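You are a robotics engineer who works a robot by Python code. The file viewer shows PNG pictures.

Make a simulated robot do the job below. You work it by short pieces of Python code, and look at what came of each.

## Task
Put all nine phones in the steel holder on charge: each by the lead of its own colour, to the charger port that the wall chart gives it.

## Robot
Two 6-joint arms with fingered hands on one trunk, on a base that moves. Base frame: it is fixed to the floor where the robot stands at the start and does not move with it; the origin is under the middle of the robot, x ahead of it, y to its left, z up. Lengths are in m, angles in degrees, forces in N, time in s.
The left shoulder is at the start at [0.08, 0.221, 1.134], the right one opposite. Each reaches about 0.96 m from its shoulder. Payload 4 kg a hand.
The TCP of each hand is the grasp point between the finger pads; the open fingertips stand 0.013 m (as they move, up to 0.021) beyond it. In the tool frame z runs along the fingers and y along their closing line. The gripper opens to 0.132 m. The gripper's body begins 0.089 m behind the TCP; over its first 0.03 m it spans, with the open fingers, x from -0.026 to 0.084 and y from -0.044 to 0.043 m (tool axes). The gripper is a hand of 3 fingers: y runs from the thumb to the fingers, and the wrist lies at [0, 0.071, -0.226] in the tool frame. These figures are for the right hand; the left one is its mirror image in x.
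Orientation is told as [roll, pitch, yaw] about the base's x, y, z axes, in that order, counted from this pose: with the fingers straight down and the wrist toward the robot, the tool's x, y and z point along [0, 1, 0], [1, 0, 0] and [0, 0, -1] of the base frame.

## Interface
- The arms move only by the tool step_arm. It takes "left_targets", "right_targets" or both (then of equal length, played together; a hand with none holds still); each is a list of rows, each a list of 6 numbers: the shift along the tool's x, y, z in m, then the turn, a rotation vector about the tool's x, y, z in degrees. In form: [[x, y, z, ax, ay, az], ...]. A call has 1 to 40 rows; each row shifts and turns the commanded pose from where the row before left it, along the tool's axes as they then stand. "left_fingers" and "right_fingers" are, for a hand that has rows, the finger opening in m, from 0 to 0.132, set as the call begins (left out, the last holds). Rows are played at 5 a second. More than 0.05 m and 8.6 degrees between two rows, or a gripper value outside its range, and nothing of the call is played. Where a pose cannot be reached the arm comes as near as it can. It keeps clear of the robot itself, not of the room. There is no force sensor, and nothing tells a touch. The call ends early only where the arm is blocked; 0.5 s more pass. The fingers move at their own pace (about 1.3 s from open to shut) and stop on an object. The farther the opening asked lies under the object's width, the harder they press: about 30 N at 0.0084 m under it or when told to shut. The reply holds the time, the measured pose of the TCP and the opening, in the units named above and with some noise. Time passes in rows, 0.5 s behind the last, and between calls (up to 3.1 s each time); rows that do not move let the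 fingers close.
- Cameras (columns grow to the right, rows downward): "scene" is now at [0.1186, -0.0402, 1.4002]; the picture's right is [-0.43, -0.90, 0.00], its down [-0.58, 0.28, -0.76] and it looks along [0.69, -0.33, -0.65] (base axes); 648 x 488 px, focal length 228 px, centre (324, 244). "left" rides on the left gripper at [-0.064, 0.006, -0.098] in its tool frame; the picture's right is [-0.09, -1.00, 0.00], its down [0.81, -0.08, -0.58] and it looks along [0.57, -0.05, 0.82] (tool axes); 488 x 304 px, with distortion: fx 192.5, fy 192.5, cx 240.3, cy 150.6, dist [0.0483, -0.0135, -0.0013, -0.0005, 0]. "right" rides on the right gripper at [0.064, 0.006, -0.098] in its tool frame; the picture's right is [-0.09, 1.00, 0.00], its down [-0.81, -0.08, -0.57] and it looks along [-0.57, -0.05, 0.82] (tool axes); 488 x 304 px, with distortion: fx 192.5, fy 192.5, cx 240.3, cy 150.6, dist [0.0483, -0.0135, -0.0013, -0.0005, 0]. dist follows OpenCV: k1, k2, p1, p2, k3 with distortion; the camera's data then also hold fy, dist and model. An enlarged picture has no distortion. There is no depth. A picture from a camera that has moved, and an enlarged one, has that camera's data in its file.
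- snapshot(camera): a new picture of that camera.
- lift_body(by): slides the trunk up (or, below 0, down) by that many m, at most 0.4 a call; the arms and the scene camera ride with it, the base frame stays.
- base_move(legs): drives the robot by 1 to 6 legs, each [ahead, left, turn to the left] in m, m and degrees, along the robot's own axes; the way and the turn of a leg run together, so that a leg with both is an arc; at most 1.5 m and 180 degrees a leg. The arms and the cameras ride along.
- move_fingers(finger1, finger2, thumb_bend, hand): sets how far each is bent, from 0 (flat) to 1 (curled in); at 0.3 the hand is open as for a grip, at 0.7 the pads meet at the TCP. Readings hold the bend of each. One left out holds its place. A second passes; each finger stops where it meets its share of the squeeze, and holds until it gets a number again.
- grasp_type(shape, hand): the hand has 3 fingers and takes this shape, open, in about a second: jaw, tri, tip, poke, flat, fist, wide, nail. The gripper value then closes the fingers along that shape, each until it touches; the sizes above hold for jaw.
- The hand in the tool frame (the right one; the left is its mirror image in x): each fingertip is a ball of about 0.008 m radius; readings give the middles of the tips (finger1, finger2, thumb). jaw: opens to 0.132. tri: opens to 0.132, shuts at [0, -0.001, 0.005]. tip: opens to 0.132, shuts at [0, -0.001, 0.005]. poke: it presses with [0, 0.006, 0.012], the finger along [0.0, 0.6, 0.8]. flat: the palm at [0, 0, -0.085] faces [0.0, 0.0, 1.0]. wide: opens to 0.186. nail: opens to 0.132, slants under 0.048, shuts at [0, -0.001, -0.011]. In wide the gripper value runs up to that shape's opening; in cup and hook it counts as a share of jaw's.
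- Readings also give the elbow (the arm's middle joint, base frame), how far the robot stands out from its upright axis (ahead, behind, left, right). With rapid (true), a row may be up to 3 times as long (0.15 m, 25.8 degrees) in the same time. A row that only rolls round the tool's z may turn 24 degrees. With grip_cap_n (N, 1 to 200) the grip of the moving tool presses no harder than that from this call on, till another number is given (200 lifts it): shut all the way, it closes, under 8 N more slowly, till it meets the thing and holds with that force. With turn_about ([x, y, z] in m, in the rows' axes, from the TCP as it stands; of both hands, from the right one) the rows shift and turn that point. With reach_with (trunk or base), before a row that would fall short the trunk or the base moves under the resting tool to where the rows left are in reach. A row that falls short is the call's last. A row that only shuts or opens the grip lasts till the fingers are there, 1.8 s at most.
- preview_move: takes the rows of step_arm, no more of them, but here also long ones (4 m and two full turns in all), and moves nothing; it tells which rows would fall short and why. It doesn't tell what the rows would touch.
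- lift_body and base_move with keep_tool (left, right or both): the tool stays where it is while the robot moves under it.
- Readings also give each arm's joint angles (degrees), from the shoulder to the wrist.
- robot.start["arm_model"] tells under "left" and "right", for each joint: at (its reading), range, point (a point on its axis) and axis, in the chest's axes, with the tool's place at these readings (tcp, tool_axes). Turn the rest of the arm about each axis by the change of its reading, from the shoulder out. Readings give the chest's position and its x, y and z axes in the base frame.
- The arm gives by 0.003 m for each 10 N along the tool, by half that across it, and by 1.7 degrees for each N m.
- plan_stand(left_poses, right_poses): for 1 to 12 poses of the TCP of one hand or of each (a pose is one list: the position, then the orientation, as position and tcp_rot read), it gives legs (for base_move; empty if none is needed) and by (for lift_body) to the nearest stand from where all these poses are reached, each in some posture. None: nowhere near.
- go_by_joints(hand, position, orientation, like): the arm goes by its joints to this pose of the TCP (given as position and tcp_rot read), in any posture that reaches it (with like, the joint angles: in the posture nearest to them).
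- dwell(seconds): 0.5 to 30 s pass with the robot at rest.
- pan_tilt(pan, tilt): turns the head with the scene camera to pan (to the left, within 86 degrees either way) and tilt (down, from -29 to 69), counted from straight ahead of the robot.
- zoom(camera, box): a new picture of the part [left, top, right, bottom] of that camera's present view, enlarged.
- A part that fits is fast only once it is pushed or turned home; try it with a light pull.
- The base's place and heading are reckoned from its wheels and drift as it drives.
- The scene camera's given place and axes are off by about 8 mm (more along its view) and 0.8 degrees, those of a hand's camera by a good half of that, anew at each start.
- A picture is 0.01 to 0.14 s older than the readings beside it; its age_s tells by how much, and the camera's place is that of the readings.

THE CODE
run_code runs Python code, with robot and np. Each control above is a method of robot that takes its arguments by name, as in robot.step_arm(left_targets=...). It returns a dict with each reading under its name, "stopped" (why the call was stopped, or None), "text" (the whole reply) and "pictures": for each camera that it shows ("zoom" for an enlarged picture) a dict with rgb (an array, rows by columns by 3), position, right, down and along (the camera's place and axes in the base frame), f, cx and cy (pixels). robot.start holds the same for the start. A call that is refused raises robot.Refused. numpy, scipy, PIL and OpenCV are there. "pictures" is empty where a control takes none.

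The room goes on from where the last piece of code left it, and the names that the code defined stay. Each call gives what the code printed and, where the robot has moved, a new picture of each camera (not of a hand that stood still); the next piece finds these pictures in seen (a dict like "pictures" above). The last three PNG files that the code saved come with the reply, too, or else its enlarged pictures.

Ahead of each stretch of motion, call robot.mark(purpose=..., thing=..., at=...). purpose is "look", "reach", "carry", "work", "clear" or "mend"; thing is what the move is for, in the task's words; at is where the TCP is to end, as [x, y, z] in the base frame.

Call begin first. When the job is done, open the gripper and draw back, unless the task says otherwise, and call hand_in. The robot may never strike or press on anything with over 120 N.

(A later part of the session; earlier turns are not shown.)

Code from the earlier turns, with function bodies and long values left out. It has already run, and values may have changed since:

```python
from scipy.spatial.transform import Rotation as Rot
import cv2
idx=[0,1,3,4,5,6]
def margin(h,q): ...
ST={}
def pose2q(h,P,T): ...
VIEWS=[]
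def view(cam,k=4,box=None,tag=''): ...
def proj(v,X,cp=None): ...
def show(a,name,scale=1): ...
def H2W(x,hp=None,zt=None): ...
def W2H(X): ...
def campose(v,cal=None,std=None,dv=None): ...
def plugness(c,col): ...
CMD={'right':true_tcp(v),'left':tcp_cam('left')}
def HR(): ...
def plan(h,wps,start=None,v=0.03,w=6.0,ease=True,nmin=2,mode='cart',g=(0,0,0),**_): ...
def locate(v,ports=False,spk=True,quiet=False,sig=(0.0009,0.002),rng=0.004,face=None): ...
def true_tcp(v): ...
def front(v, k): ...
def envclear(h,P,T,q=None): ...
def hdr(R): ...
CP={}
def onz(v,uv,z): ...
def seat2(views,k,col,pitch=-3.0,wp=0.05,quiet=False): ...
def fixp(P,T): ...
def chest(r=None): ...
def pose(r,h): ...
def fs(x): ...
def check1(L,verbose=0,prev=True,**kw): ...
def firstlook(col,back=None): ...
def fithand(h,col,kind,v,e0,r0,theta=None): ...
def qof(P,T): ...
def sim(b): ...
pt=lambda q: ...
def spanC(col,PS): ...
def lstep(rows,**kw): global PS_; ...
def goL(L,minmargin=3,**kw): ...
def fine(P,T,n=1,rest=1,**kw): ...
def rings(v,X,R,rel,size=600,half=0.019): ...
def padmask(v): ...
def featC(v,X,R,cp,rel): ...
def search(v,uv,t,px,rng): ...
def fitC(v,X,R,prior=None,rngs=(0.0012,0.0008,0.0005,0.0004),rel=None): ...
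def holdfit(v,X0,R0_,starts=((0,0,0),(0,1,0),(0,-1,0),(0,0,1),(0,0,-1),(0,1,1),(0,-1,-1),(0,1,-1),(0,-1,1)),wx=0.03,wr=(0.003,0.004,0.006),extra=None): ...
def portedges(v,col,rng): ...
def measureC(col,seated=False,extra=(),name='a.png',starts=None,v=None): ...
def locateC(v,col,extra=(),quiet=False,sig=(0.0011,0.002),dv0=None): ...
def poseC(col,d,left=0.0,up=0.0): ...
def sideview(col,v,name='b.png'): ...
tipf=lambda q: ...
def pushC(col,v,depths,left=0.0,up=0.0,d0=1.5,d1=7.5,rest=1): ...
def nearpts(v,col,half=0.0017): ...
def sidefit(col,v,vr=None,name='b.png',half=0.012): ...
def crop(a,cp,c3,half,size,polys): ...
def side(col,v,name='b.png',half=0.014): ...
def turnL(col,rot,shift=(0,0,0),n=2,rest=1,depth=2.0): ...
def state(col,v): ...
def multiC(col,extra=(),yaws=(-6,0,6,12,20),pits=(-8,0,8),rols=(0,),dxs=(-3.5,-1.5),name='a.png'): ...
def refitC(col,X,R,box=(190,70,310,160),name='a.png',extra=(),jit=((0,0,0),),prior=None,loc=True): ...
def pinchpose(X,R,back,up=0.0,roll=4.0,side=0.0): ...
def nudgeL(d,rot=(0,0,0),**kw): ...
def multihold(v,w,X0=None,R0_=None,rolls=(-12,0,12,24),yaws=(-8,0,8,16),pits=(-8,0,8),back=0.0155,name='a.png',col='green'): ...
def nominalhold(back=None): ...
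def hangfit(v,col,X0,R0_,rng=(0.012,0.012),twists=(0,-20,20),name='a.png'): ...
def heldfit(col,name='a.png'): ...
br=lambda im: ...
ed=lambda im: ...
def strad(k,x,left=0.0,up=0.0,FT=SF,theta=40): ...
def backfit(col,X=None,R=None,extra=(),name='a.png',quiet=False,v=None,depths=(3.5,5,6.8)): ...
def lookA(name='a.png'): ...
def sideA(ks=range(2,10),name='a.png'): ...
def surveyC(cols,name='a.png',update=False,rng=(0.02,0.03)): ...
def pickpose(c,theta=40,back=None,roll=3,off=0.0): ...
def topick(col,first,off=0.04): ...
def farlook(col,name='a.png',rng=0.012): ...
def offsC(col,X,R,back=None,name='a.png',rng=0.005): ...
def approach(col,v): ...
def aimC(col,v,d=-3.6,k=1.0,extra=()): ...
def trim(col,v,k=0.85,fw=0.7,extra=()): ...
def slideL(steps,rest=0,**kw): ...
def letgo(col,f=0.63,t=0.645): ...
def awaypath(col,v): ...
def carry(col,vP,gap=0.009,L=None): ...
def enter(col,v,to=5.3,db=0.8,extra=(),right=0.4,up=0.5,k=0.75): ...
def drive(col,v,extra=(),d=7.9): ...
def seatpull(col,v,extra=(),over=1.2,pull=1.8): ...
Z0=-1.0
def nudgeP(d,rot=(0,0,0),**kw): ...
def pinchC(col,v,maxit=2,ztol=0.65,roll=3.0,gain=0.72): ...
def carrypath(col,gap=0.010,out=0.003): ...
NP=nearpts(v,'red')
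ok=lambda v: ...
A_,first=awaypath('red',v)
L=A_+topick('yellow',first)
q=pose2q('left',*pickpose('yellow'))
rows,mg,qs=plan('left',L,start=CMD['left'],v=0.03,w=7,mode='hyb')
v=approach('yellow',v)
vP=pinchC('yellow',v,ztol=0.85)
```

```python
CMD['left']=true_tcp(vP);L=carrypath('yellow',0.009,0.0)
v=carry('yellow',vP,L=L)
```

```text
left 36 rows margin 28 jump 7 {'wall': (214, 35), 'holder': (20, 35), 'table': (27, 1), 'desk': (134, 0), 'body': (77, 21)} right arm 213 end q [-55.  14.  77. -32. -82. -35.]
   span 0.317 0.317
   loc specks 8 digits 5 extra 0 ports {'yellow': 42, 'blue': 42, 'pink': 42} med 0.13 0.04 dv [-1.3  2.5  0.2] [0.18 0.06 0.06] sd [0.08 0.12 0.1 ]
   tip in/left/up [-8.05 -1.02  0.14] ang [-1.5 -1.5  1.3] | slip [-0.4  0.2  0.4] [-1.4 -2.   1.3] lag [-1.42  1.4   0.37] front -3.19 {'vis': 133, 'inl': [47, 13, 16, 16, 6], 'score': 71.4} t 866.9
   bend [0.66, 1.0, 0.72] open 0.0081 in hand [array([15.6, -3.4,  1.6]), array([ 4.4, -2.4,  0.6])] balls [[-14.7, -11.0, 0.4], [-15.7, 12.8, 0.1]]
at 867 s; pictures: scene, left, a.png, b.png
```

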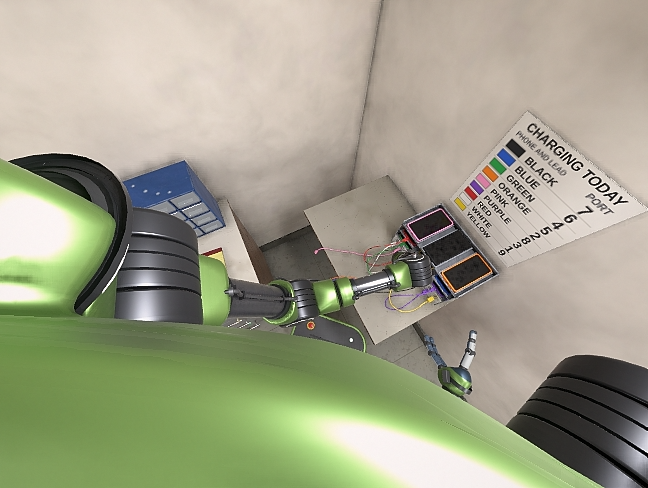

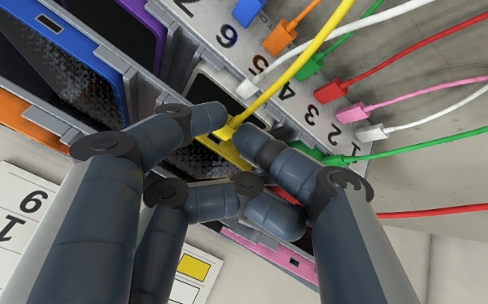

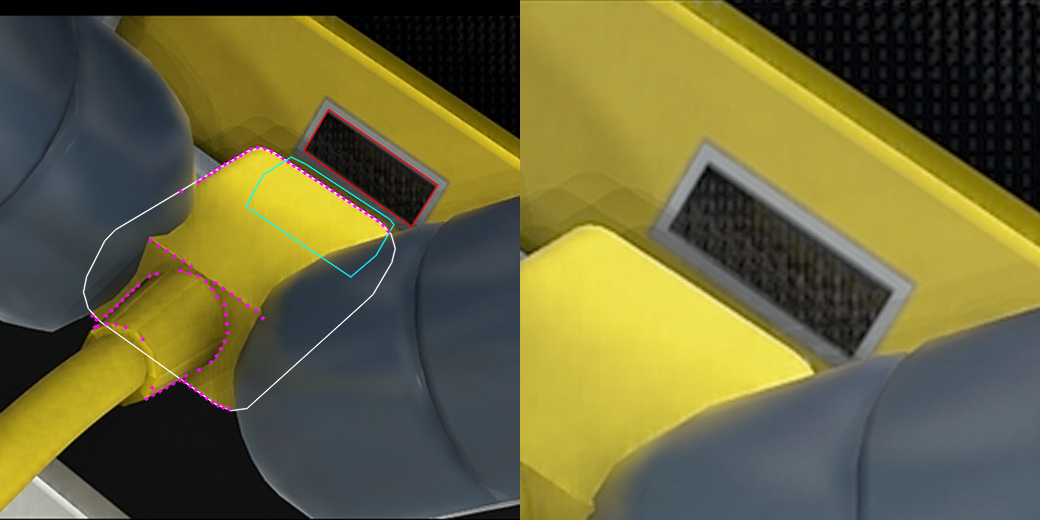

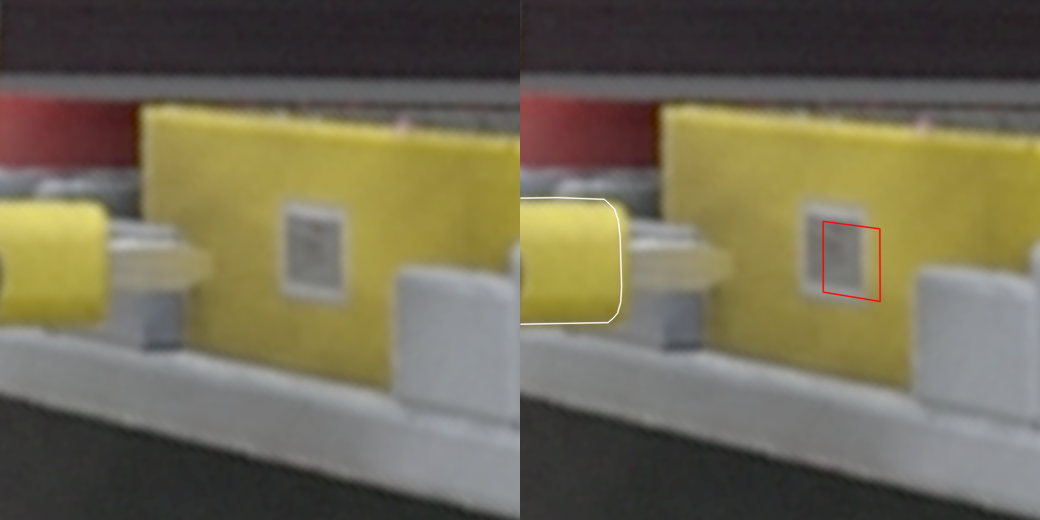

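```python
BIAS=np.array([-0.32,0.55])
NP=nearpts(v,'yellow');print(len(NP))
v=aimC('yellow',v,d=-3.7,k=0.55,extra=NP);a=side('yellow',v)
```

```text
13
   loc specks 9 digits 4 extra 13 ports {'yellow': 31, 'blue': 42, 'pink': 42} med 0.06 0.05 dv [-0.9  1.5 -0.2] [0.03 0.05 0.01] sd [0.07 0.11 0.07]
   tip in/left/up [-5.65 -0.28  0.73] ang [-0.5 -0.1  0.2] | slip [-0.4 -0.1  0.2] [-0.4  0.1  0. ] lag [ 1.59 -0.38 -0.09] front -1.68 {'vis': 129, 'inl': [47, 12, 17, 13, 10], 'score': 72.2} t 868.0
at 868 s; pictures: scene, left, a.png, b.png
```

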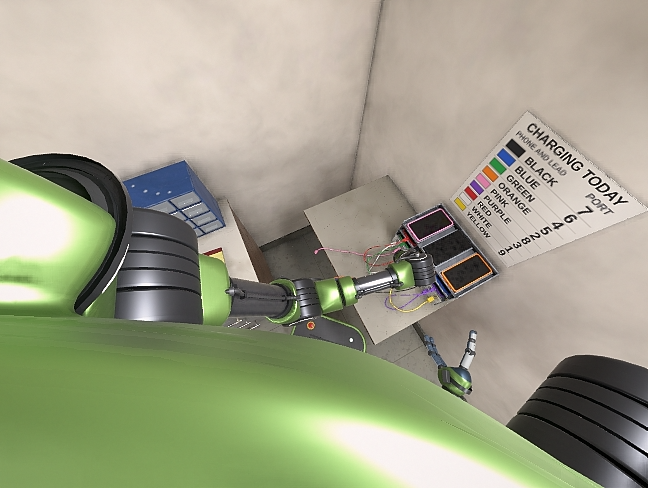

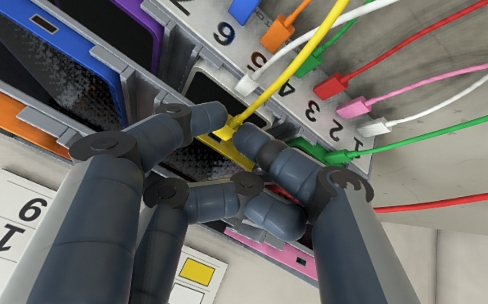

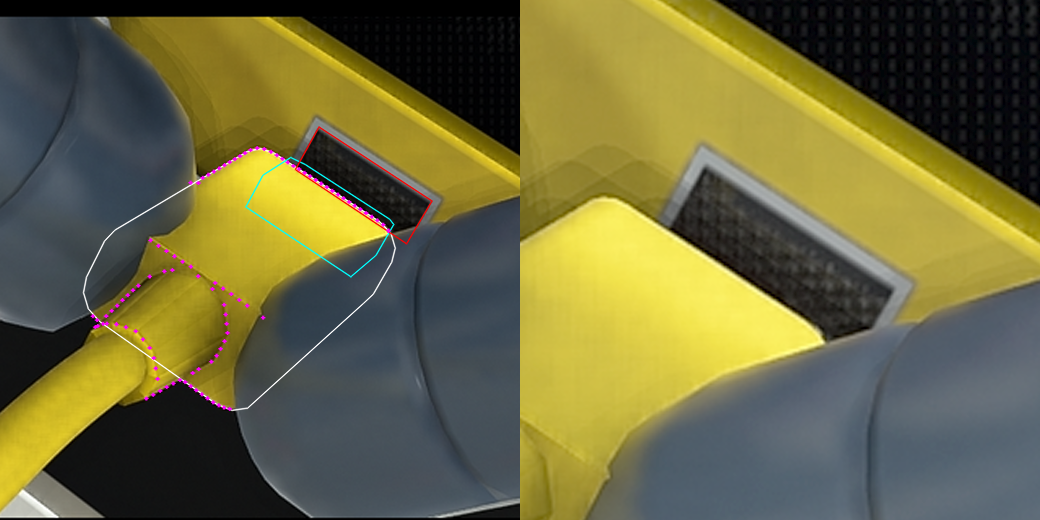

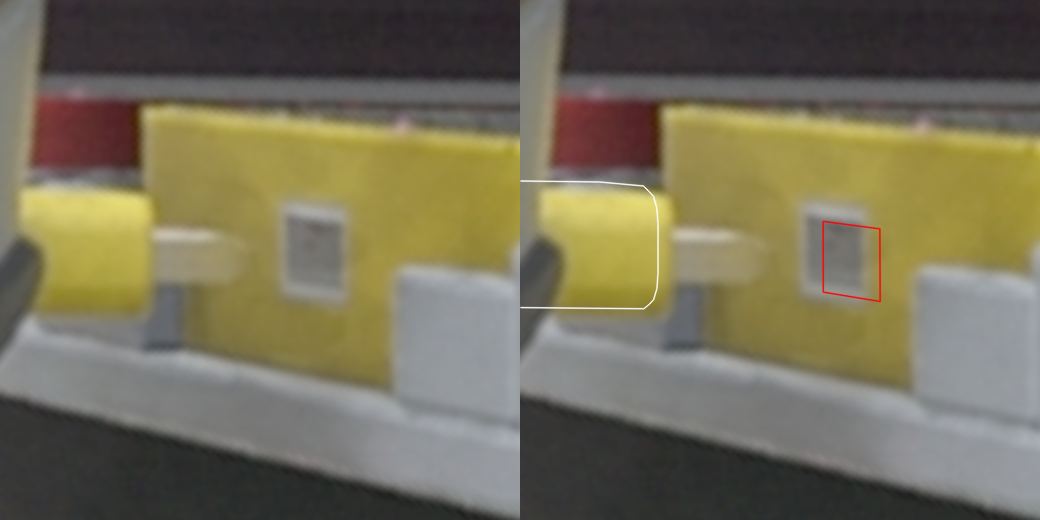

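```python
BIAS=np.array([-0.42,0.8])
v=enter('yellow',v,to=5.2,db=1.7,extra=NP,right=0.4)
ok=lambda v:v['lag'][0]<5.6 and np.abs(v['ang']).max()<3 and np.abs(v['tip'][1:]-BIAS).max()<0.8 and front(v,v['tag'].split()[1])>0.55
if ok(v): v=drive('yellow',v,NP,d=9.5)
```

```text
slide [ 9.2 -0.5  0.6]
   loc specks 8 digits 5 extra 13 ports {'yellow': 16, 'blue': 35, 'pink': 42} med 0.12 0.09 dv [-0.2  1.2  0.5] [-0.   -0.05 -0.02] sd [0.08 0.1  0.08]
   tip in/left/up [ 0.29 -0.43  0.91] ang [-0.4  0.5  0.6] | slip [-0.9  0.2  0. ] [0.1 0.5 0.4] lag [ 3.93 -0.55  0.2 ] front 1.12 {'vis': 130, 'inl': [46, 11, 15, 13, 10], 'score': 70.0} t 869.8
   bend [0.66, 1.0, 0.72] open 0.0081 in hand [array([14.4, -3.3,  1.8]), array([ 4.1, -1.9,  1. ])] balls [[-13.5, -10.9, -0.0], [-14.3, 12.8, -0.2]]
slide [9.5 0.  0.3]
   loc specks 7 digits 2 extra 12 ports {'blue': 23, 'pink': 20} med 0.08 0.08 dv [-1.   1.6 -0.6] [ 0.12 -0.09 -0.02] sd [0.11 0.16 0.09]
   tip in/left/up [ 5.84 -0.36  0.96] ang [-0.8 -0.9 -0.4] | slip [-1.3  0.   0.6] [-0.4 -1.6 -0.8] lag [ 6.62 -0.74  1.21] front 3.38 {'vis': 129, 'inl': [48, 14, 17, 16, 11], 'score': 73.9} t 870.9
   bend [0.67, 1.0, 0.72] open 0.0081 in hand [array([13.1, -3.3,  2.4]), array([ 3.8, -3.4,  0.2])] balls [[-12.1, -11.1, -0.4], [-12.2, 12.3, -0.9]]
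at 871 s; pictures: scene, left, a.png, b.png
```

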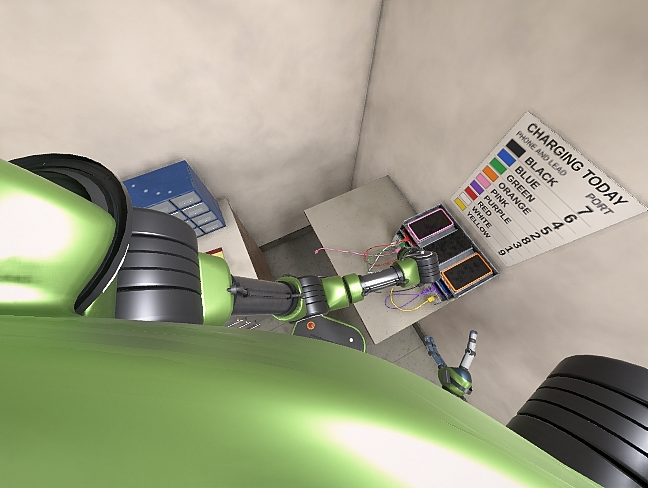

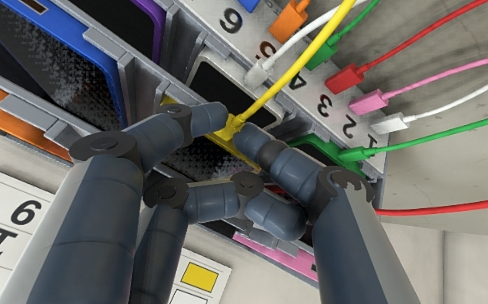

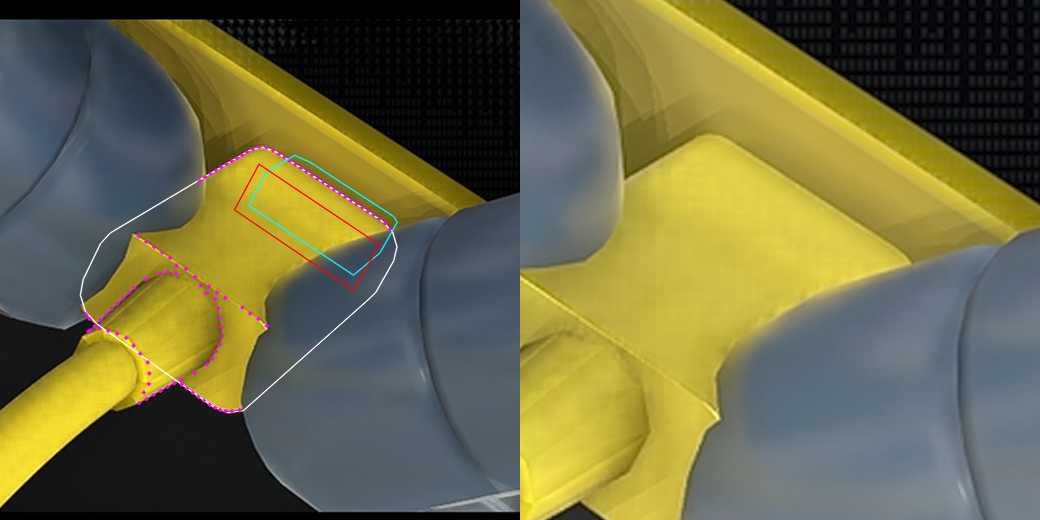

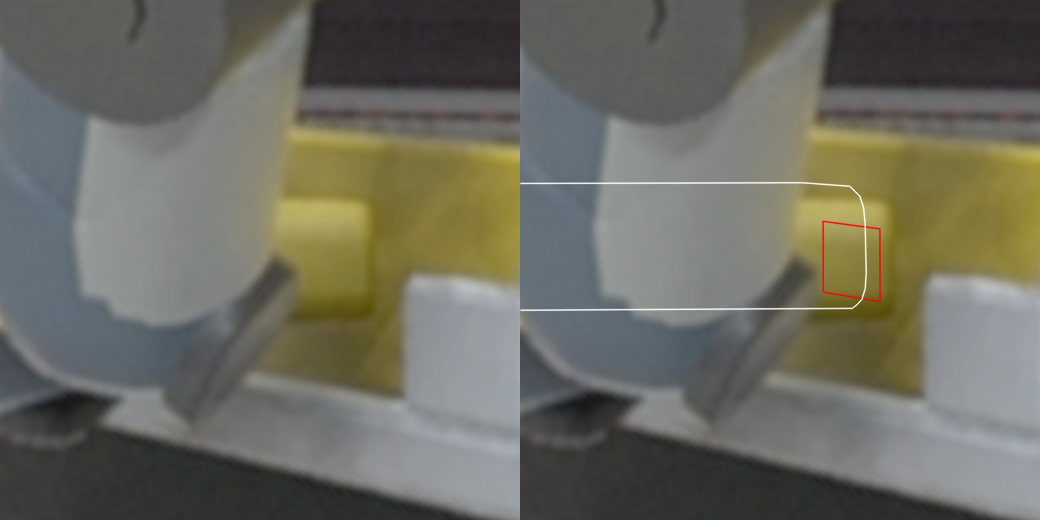

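```python
v=seatpull('yellow',v,NP,over=0.8,pull=0.6)
assert front(v,'yellow')>3.15
vY=letgo('yellow',0.635,0.64);print(ST['left_fingertips'])
for w in VIEWS[330:]:
    if w.get('tag','').startswith('L far') or w.get('cam')=='scene': print(w['id'],w['cam'],w['tag'],w['st']['t'],w['rgb'].shape)
```

```text
slide [-7.2 -0.1 -0.4]
   loc specks 7 digits 2 extra 13 ports {'blue': 24, 'pink': 24} med 0.1 0.07 dv [-1.3  1.8 -0.4] [0.13 0.01 0.01] sd [0.11 0.15 0.09]
   tip in/left/up [ 5.83 -0.32  0.99] ang [-0.7 -1.3  0.1] | slip [ 1.   0.  -0.1] [ 0.1 -0.1  0.4] lag [ 0.43 -0.77  0.92] front 3.36 {'vis': 129, 'inl': [48, 11, 17, 15, 10], 'score': 71.9} t 872.0
   bend [0.66, 1.0, 0.72] open 0.0081 in hand [array([14.1, -3.3,  2.4]), array([ 3.9, -3.5,  0.6])] balls [[-13.1, -11.1, -0.3], [-13.1, 12.4, -0.8]]
   loc specks 4 digits 3 extra 13 ports {'blue': 23, 'pink': 42} med 0.13 0.05 dv [-0.4  1.8  0.2] [ 0.06 -0.06 -0.04] sd [0.1  0.15 0.08]
   front [-0.71  0.48  0.61] tip [6.29 0.45 0.74] ang [-1.4 -1.  -0.3] lag [ 0.49 -1.33  1.53] {'vis': 183, 'inl': [104, 23, 11, 15, 8], 'score': 131.7} balls [[-11.5, -14.9, 0.8], [-18.7, 26.4, -7.8]]
   front 3.35 [0.63, 1.0, 0.64]
[[-0.0118, 0.0207, 0.0053], [0.0117, -0.0216, -0.044], [0.0007, -0.0203, 0.0049]]
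335 scene  714.9 (630, 900, 3)
351 scene  731.7 (630, 900, 3)
419 scene scene survey 770.5 (600, 900, 3)
423 left L far white 779.7 (1167, 1591, 3)
424 left L far white 779.7 (308, 488, 3)
447 left L far purple 803.3 (1167, 1591, 3)
448 left L far purple 803.3 (308, 487, 3)
472 left L far red 828.6 (1167, 1591, 3)
473 left L far red 828.6 (308, 488, 3)
500 left L far yellow 856.1 (1167, 1591, 3)
501 left L far yellow 856.1 (308, 488, 3)
at 873 s; pictures: scene, left, b.png, a.png
```

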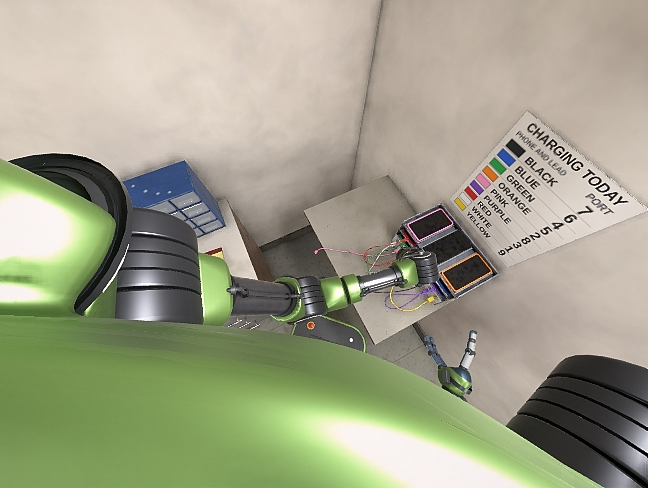

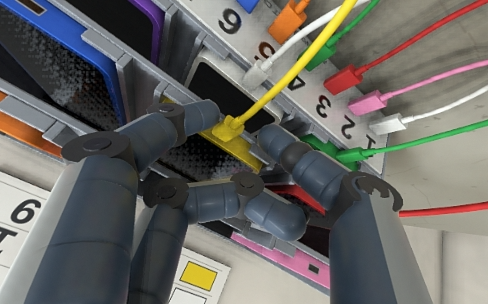

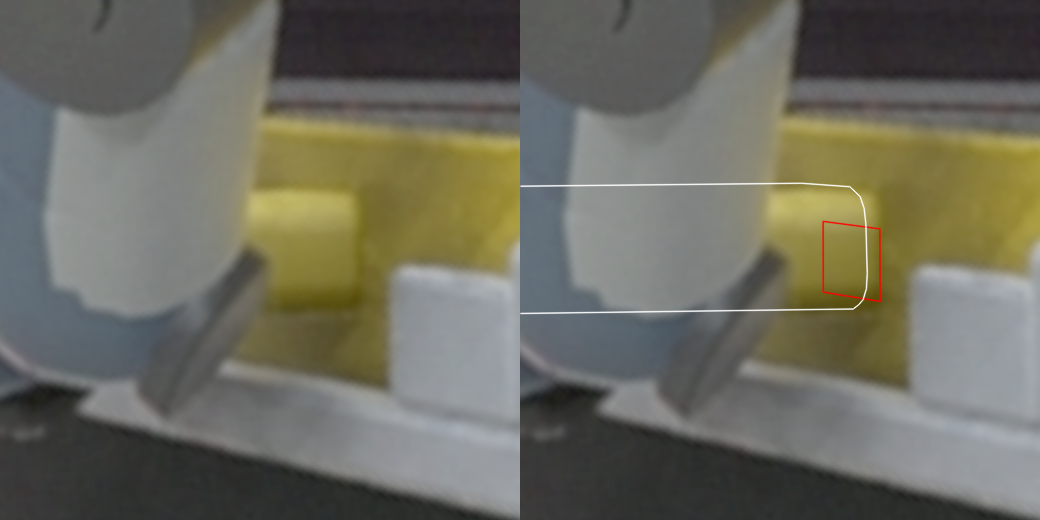

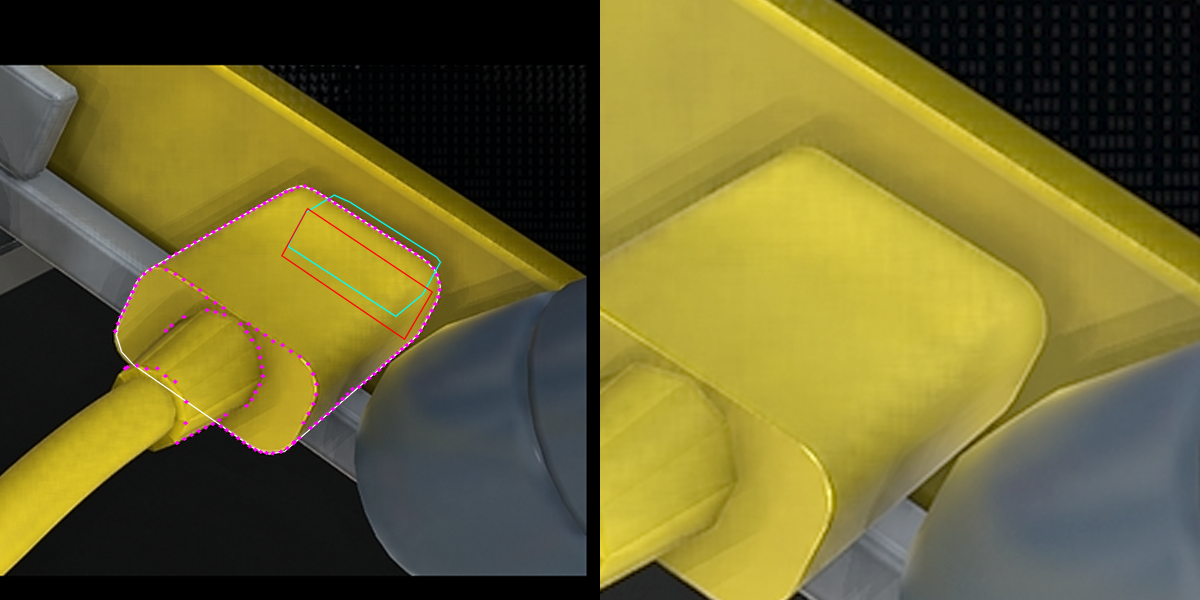

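```python
VS=[VIEWS[i] for i in (351,423,447,472)]
locate(VS[0],ports=True,spk=False,sig=(0.002,0.002))
def cropat(w,c3,half=0.04,size=400):
    cp=campose(w);c=proj(w,c3,cp);px=w['f']/((c3-cp[0])@cp[1][:,2]);s=size/(2*half*px);sg=-1 if w['cam']!='scene' else 1
    M=np.array([[sg*s,0,size/2-0.5-sg*s*(c[0]-0.5)],[0,sg*s,size/2-0.5-sg*s*(c[1]-0.5)]]);return cv2.warpAffine(w['rgb'],M,(size,size),flags=cv2.INTER_CUBIC)
def cent(w,col,c3,r=0.045):
    cp=campose(w);c=proj(w,c3,cp);px=w['f']/((c3-cp[0])@cp[1][:,2]);pm=plugness(w['rgb'],col).astype(np.float32);yy,xx=np.mgrid[:pm.shape[0],:pm.shape[1]]
    m=(pm>0.5*pm[(xx-c[0])**2+(yy-c[1])**2<(r*px)**2].max())&((xx-c[0])**2+(yy-c[1])**2<(r*px)**2);k=int(0.0048*px)|1
    m=cv2.morphologyEx(m.astype(np.uint8),cv2.MORPH_OPEN,cv2.getStructuringElement(cv2.MORPH_ELLIPSE,(k,k)))>0
    return (np.array([xx[m].mean(),yy[m].mean()])+0.5) if m.any() else None
c3=H2W([0.125,0.32,-0.06])
show(np.hstack([cropat(w,c3) for w in VS]),'a.png')
for col in ('orange','blue'):
    A_=[];b_=[]
    for w in (VS[0],VS[1],VS[3]):
        uv=cent(w,col,c3)
        if uv is None: continue
        o,Rc=campose(w);d=Rc@np.r_[(uv-[w['cx'],w['cy']])/w['f'],1];d/=np.linalg.norm(d);M=np.eye(3)-np.outer(d,d);A_.append(M);b_.append(M@o)
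    X=np.linalg.lstsq(np.vstack(A_),np.concatenate(b_),rcond=None)[0];print(col,len(A_),'centre',W2H(X).round(4),'old',W2H(CP[col][0]-CP[col][1][:,0]*0.01).round(4),(HR().T@CP[col][1]).round(2).tolist())
    globals()['C_'+col]=X
```

```text
locate  0 ['green', 'white', 'purple', 'red', 'yellow', 'blue', 'pink', 'black', 'orange'] 0 med 0.12 dv [ 0.17 -0.13  0.48] [-0.01  0.   -0.02] sd [1.19 1.24 0.87]
orange 3 centre [ 0.1334  0.3166 -0.073 ] old [ 0.1576  0.3213 -0.065 ] [[0.14, -0.98, 0.14], [0.29, 0.18, 0.94], [-0.95, -0.09, 0.31]]
blue 2 centre [ 0.1198  0.3212 -0.0642] old [ 0.1236  0.3198 -0.0664] [[0.06, -0.98, 0.19], [0.22, 0.2, 0.96], [-0.97, -0.01, 0.23]]
at 873 s; pictures: a.png
```

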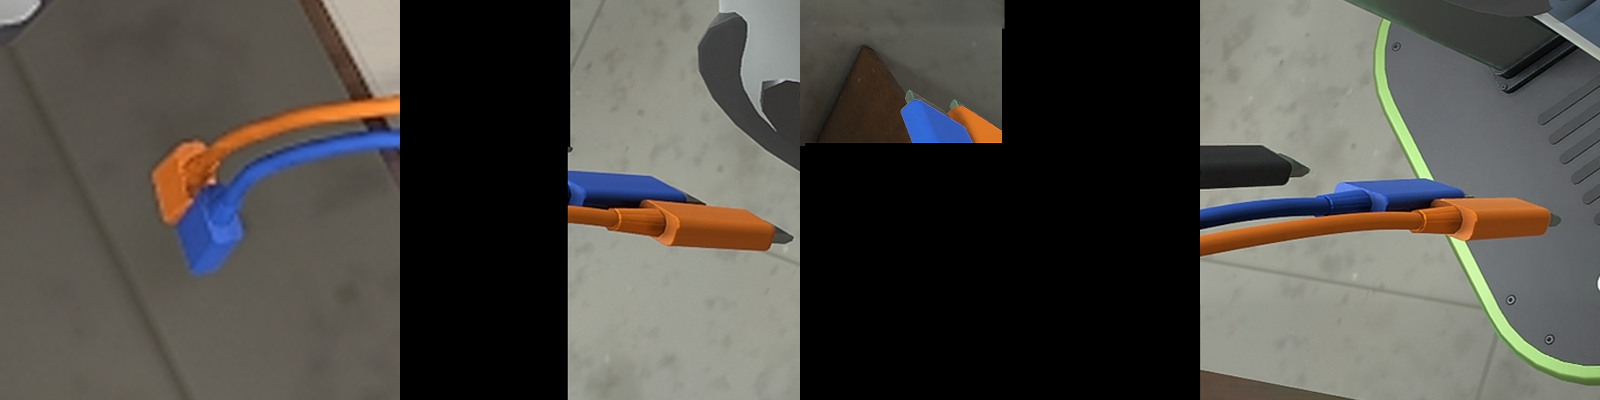

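```python
CP['blue']=(C_blue+CP['blue'][1][:,0]*0.01,CP['blue'][1]);CP['orange']=(C_orange+CP['blue'][1][:,0]*0.01,CP['blue'][1])
A_,first=awaypath('yellow',vY);E1=1.0
L=A_+topick('blue',first);PS=check1(L,v=0.03,w=7,mode='hyb',verbose=4)
robot.mark(purpose='reach',thing='blue lead, phone-end plug',at=pickpose('blue')[0].round(3).tolist())
rows,mg,qs=plan('left',L,start=CMD['left'],v=0.03,w=7,mode='hyb');lstep(rows,grip_cap_n=24)
v=farlook('blue');vo=farlook('orange',name='b.png')
X,R=v['plug'];Xo,Ro=vo['plug'];print('orange in blue frame',((Xo-X)@R*1000).round(1),np.degrees(Rot.from_matrix(R.T@Ro).as_rotvec()).round(0))
```

```text
left 33 rows margin 23 jump 7 {'wall': (200, 0), 'holder': (7, 0), 'table': (44, 29), 'desk': (112, 32), 'body': (31, 27)} right arm 210 end q [ 12. -15.  73.  58. -92.  17.]
     0 [0.005 0.015 0.134] [-55.  16.  75. -32. -83. -37.]
     4 [0.008 0.088 0.164] [-56.   4.  95. -31. -91. -39.]
     8 [0.026 0.143 0.16 ] [-49.  -5. 106. -15. -91. -29.]
     12 [0.049 0.188 0.152] [-38. -12. 111.   7. -91. -16.]
     16 [0.07  0.23  0.138] [-28. -18. 112.  21. -92.  -6.]
     20 [0.095 0.269 0.107] [-16. -21. 108.  34. -92.   2.]
     24 [0.114 0.304 0.065] [ -5. -21.  99.  44. -92.   8.]
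     28 [0.121 0.334 0.016] [  6. -19.  87.  53. -92.  14.]
     32 [ 0.123  0.351 -0.027] [ 12. -15.  73.  58. -92.  17.]
   blue [ 0.1208  0.3225 -0.0763] in hand [array([ 40.2,   2. , -34.4]), array([-6.4, -0.2,  3.1])] {'vis': 188, 'inl': [102, 8, 18, 18, 9], 'score': 119.0}
   moved [ 2.1 -0.6 -1.3] along ray 2.3 [-3.2 -0.2  2.9] specks 0 [0. 0. 0.]
   orange [ 0.1346  0.3219 -0.0869] in hand [array([ 51.2, -11.5, -34.1]), array([-6.3,  0.6, -3.4])] {'vis': 157, 'inl': [80, 13, 15, 17, 11], 'score': 103.4}
   moved [ 4.8 -0.   2.1] along ray 3.2 [-3.2  0.7 -3.7] specks 0 [0. 0. 0.]
orange in blue frame [  9.9 -14.   -1.1] [ 0.  1. -7.]
at 881 s; pictures: scene, left, a.png, b.png
```

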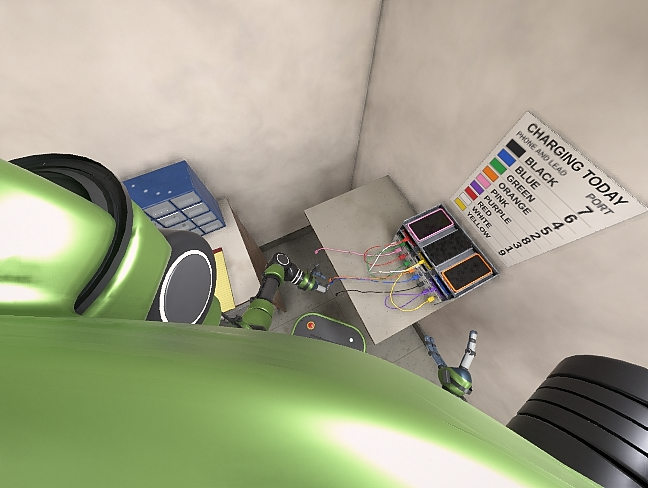

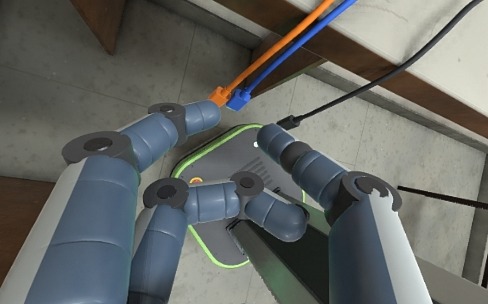

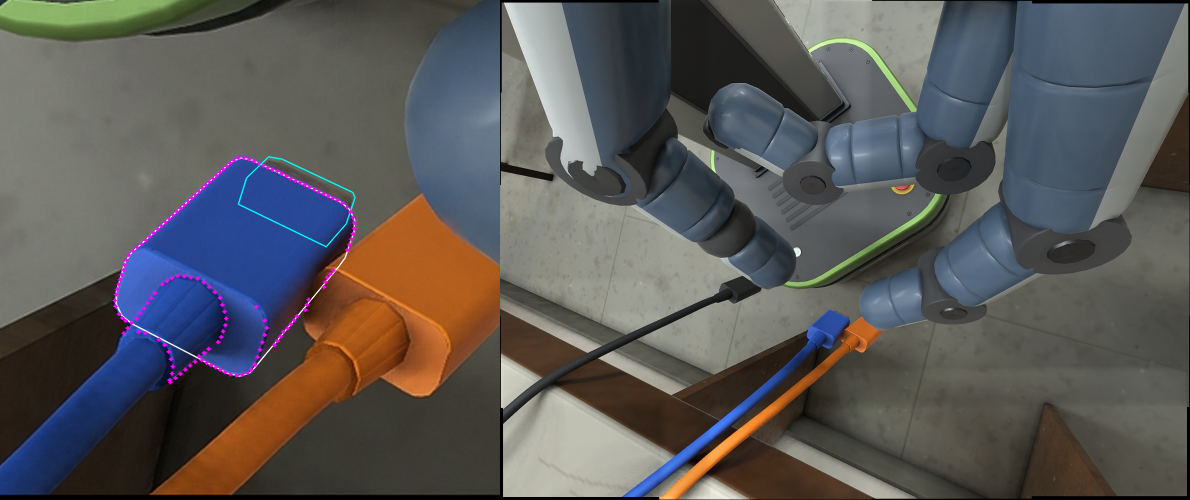

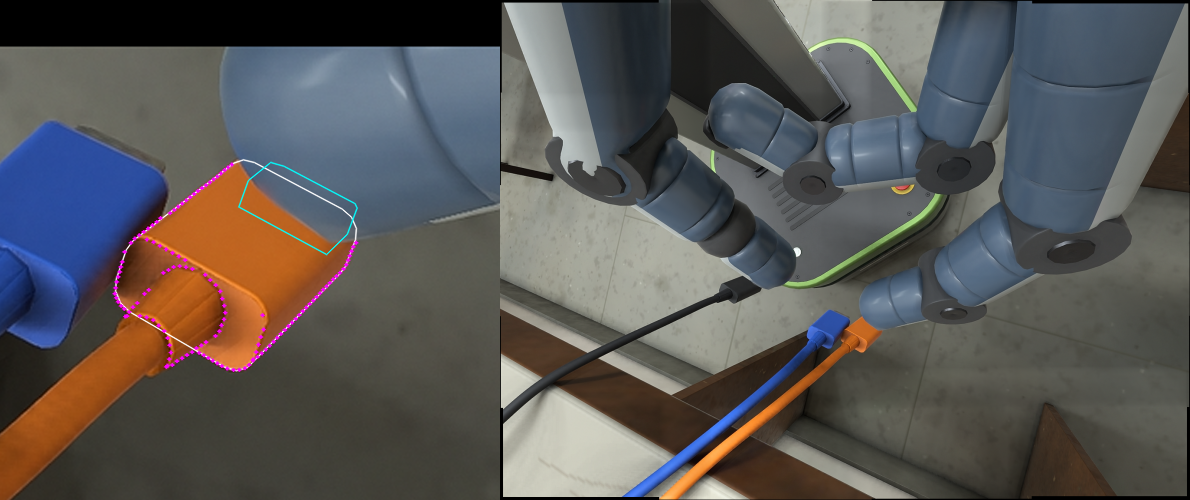

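```python
CP['orange']=vo['plug'];CP['blue']=v['plug'];CMD['left']=true_tcp(v);E1=-1.6;BK=0.0147
Pk,Tk=pickpose('blue');up=CP['blue'][1][:,2];L=[(Pk+up*0.012,Tk)];check1(L,v=0.014,w=6,mode='cart',prev=False)
rows,mg,qs=plan('left',L,start=CMD['left'],v=0.014,w=6,mode='cart');lstep(list(rows)+[[0]*6])
v=offsC('blue',*CP['blue'])
```

```text
left 5 rows margin 23 jump 3 {'wall': (522, 4), 'holder': (327, 4), 'table': (39, 4), 'desk': (97, 4), 'body': (64, 0)} right arm 379 end q [  9. -12.  64.  63. -85.  17.]
   blue [ 0.1204  0.3241 -0.0755] in hand [array([ 15.4,  -2.3, -11.9]), array([-2.4,  0.1,  0.1])] {'vis': 185, 'inl': [96, 25, 18, 16, 10], 'score': 126.4}
   t 882.4 off [  0.73  -0.72 -11.94] z to line -12.78 [-2.4  0.1  0.1] balls [[-12.7, -15.6, 12.2], [-19.6, 24.0, 8.9]]
at 882 s; pictures: scene, left, a.png
```

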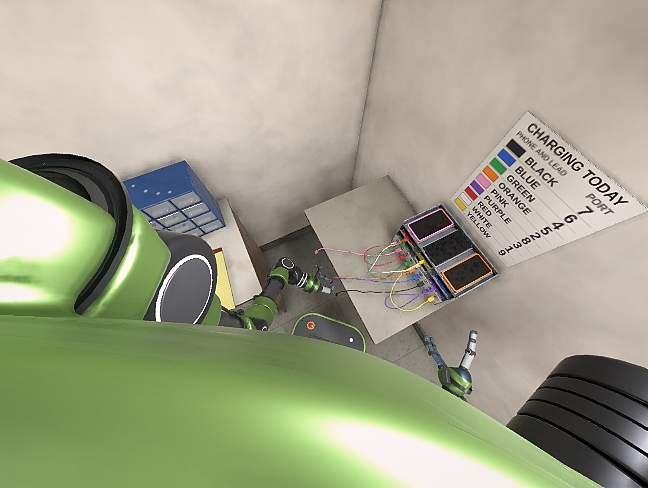

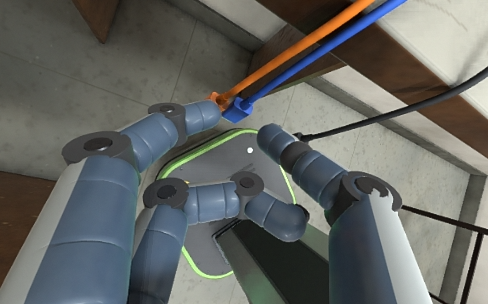

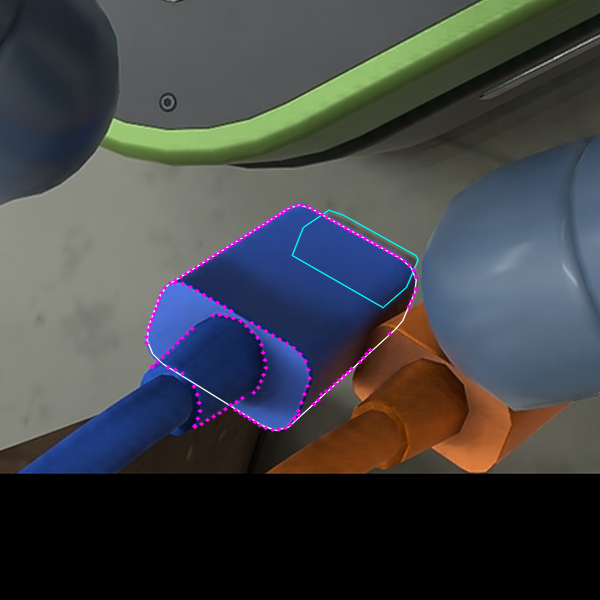

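```python
CMD['left']=true_tcp(v);nudgeP((0.9,-1.0,-11.0))
v=offsC('blue',*v['plug'])
vw=view('left',6,[180,70,300,160],'wide');show(vw['rgb'][::-1,::-1],'b.png',1.3)
```

```text
blue [ 0.1243  0.322  -0.0744] in hand [array([13.8, -3.1, -0.3]), array([-2.7, -0.4, -1.7])] {'vis': 166, 'inl': [87, 24, 17, 14, 11], 'score': 118.4}
   t 883.4 off [-0.92 -1.48 -0.3 ] z to line -1.41 [-2.7 -0.4 -1.7] balls [[-10.5, -14.7, 0.6], [-18.7, 24.7, -2.4]]
at 884 s; pictures: scene, left, a.png, b.png
```

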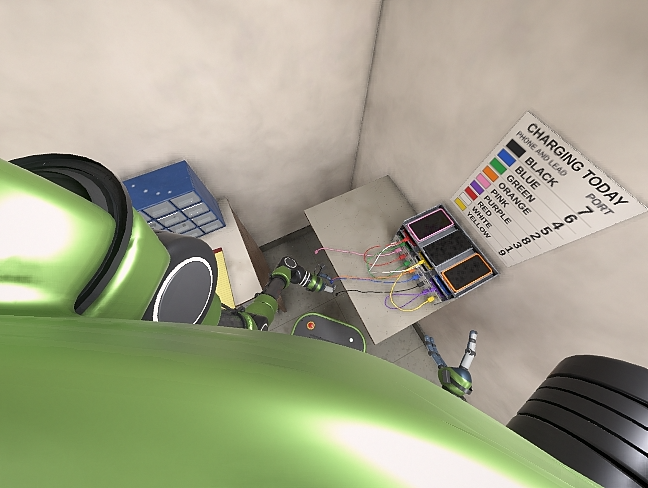

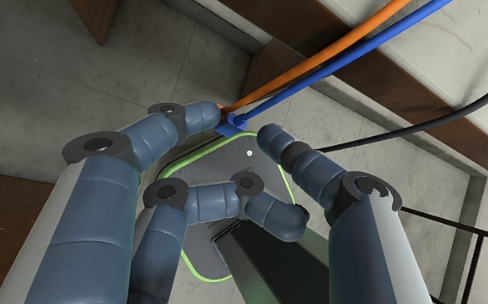

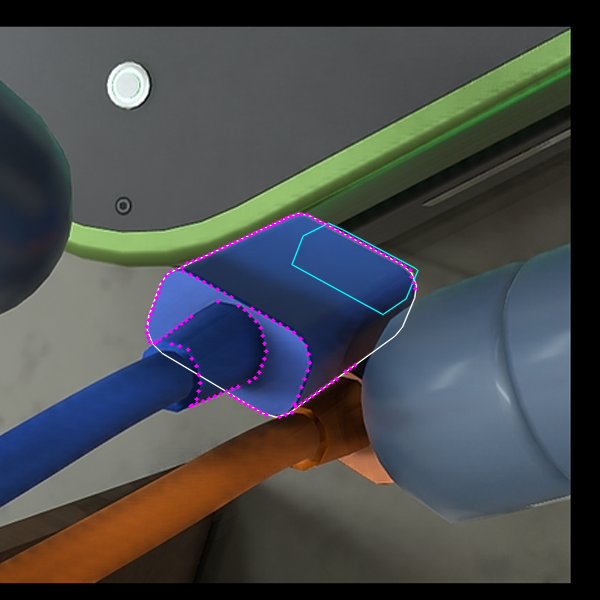

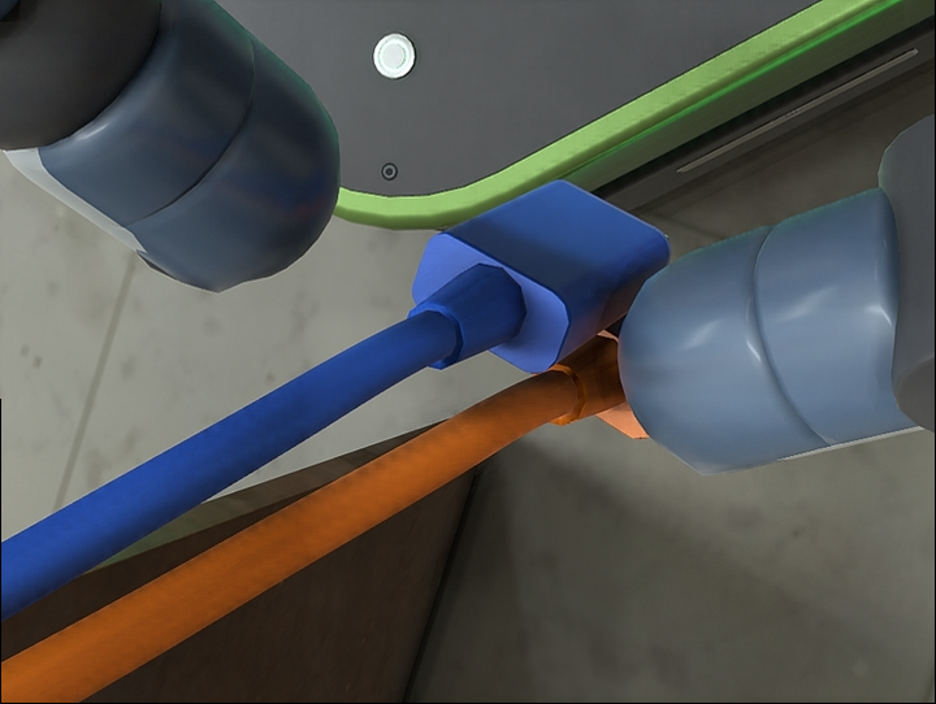

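```python
CMD['left']=true_tcp(v);nudgeP((0.0,-3.0,0.6));E1=0.3;BK=0.0142
v=offsC('blue',*v['plug'])
vw=view('left',6,[180,70,300,160],'wide');show(vw['rgb'][::-1,::-1],'b.png',1.3)
if abs(v['ez']-Z0)<0.9 and abs(v['e'][1])<2.4 and -1.6<v['e'][0]<1.8: vP=pinchC('blue',v,maxit=0,ztol=0.9)
```

```text
blue [ 0.1239  0.323  -0.0755] in hand [array([13.9, -0.9, -0.8]), array([-3.1, -0.6, -1.9])] {'vis': 179, 'inl': [103, 24, 16, 15, 11], 'score': 134.3}
   t 884.2 off [-0.3 -1.2 -0.8] z to line -1.12 [-3.1 -0.6 -1.9] balls [[-10.5, -16.9, 0.9], [-18.9, 22.4, -1.8]]
closed [0.66, 1.0, 0.7] 0.0082 [[-0.0123, 0.015, 0.0038], [-0.0003, -0.0047, 0.003]] t 885.3
   held [array([14.5, -4.3,  1. ]), array([ 2.4, -0.8, -2.5])] balls [[-13.6, -10.2, 0.0], [-14.5, 12.9, 0.2]] {'vis': 103, 'inl': [40, 11, 9, 13, 10], 'score': 61.5}
at 885 s; pictures: scene, left, b.png, a.png
```

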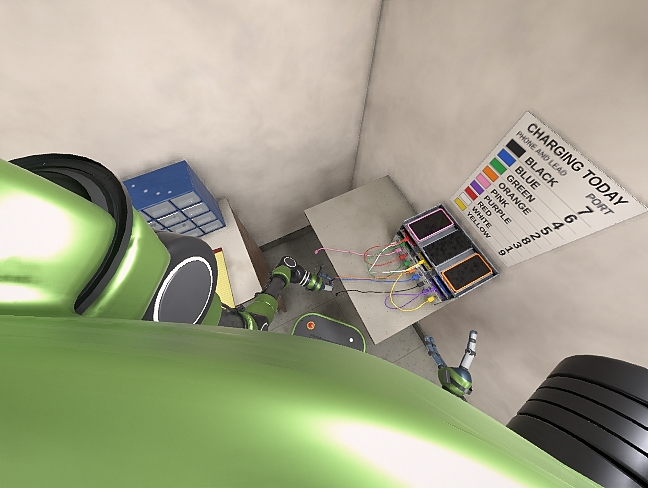

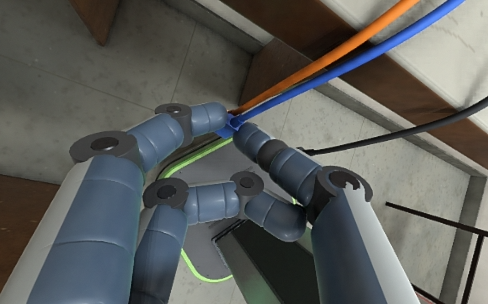

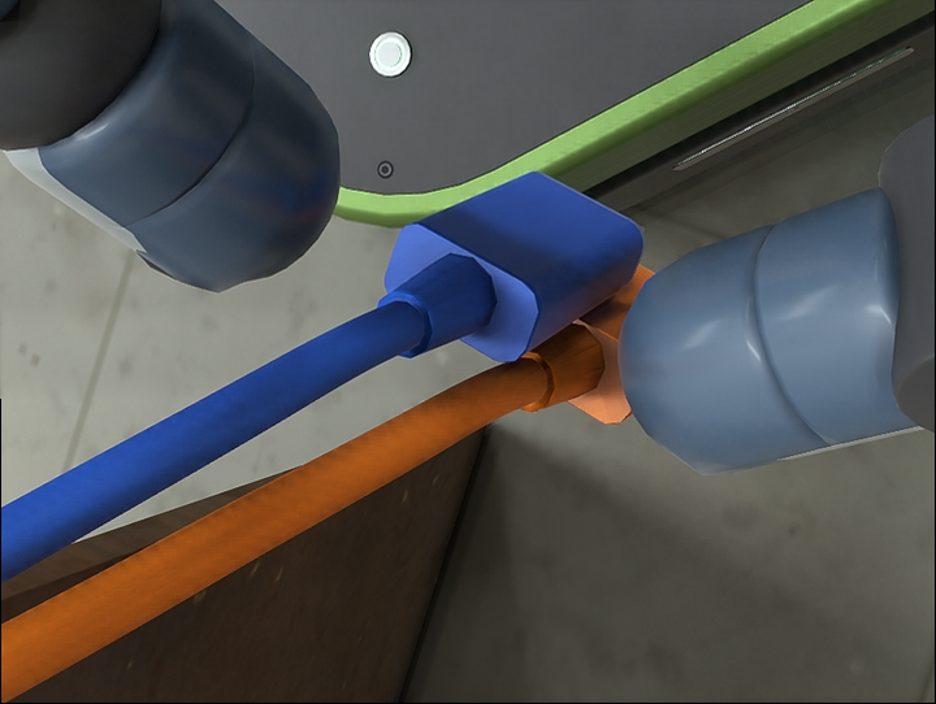

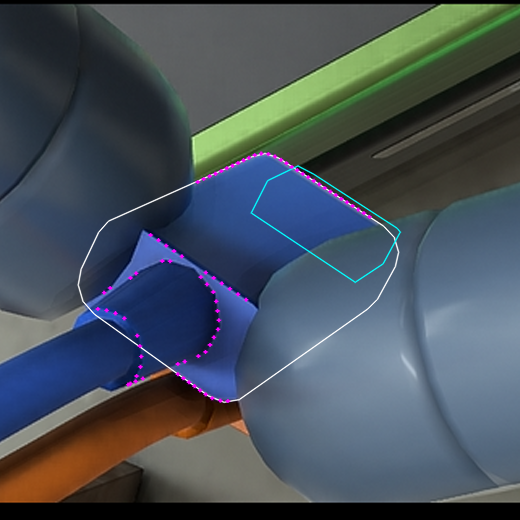

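```python
CMD['left']=true_tcp(vP);L=carrypath('blue',0.009,0.006)
v=carry('blue',vP,L=L)
```

```text
left 33 rows margin 19 jump 7 {'wall': (211, 32), 'holder': (16, 32), 'table': (30, 0), 'desk': (106, 0), 'body': (31, 4)} right arm 106 end q [-68.  20.  68. -35. -89. -22.]
   span 0.335 0.335
   loc specks 3 digits 5 extra 0 ports {'blue': 18, 'black': 30} med 0.23 0.03 dv [-1.5  1.2 -0.9] [ 0.14  0.04 -0.07] sd [0.09 0.15 0.18]
   tip in/left/up [-8.71 -0.61  2.03] ang [0.4 0.4 0.9] | slip [ 0.2  0.4 -0.1] [0.5 0.  1.1] lag [-0.13  1.05 -2.3 ] front -1.43 {'vis': 105, 'inl': [41, 10, 12, 14, 8], 'score': 60.5} t 892.3
   bend [0.66, 1.0, 0.71] open 0.0081 in hand [array([14.8, -3.9,  0.9]), array([ 2.9, -0.8, -1.5])] balls [[-14.0, -10.3, 0.3], [-14.5, 12.8, 0.2]]
at 892 s; pictures: scene, left, a.png, b.png
```

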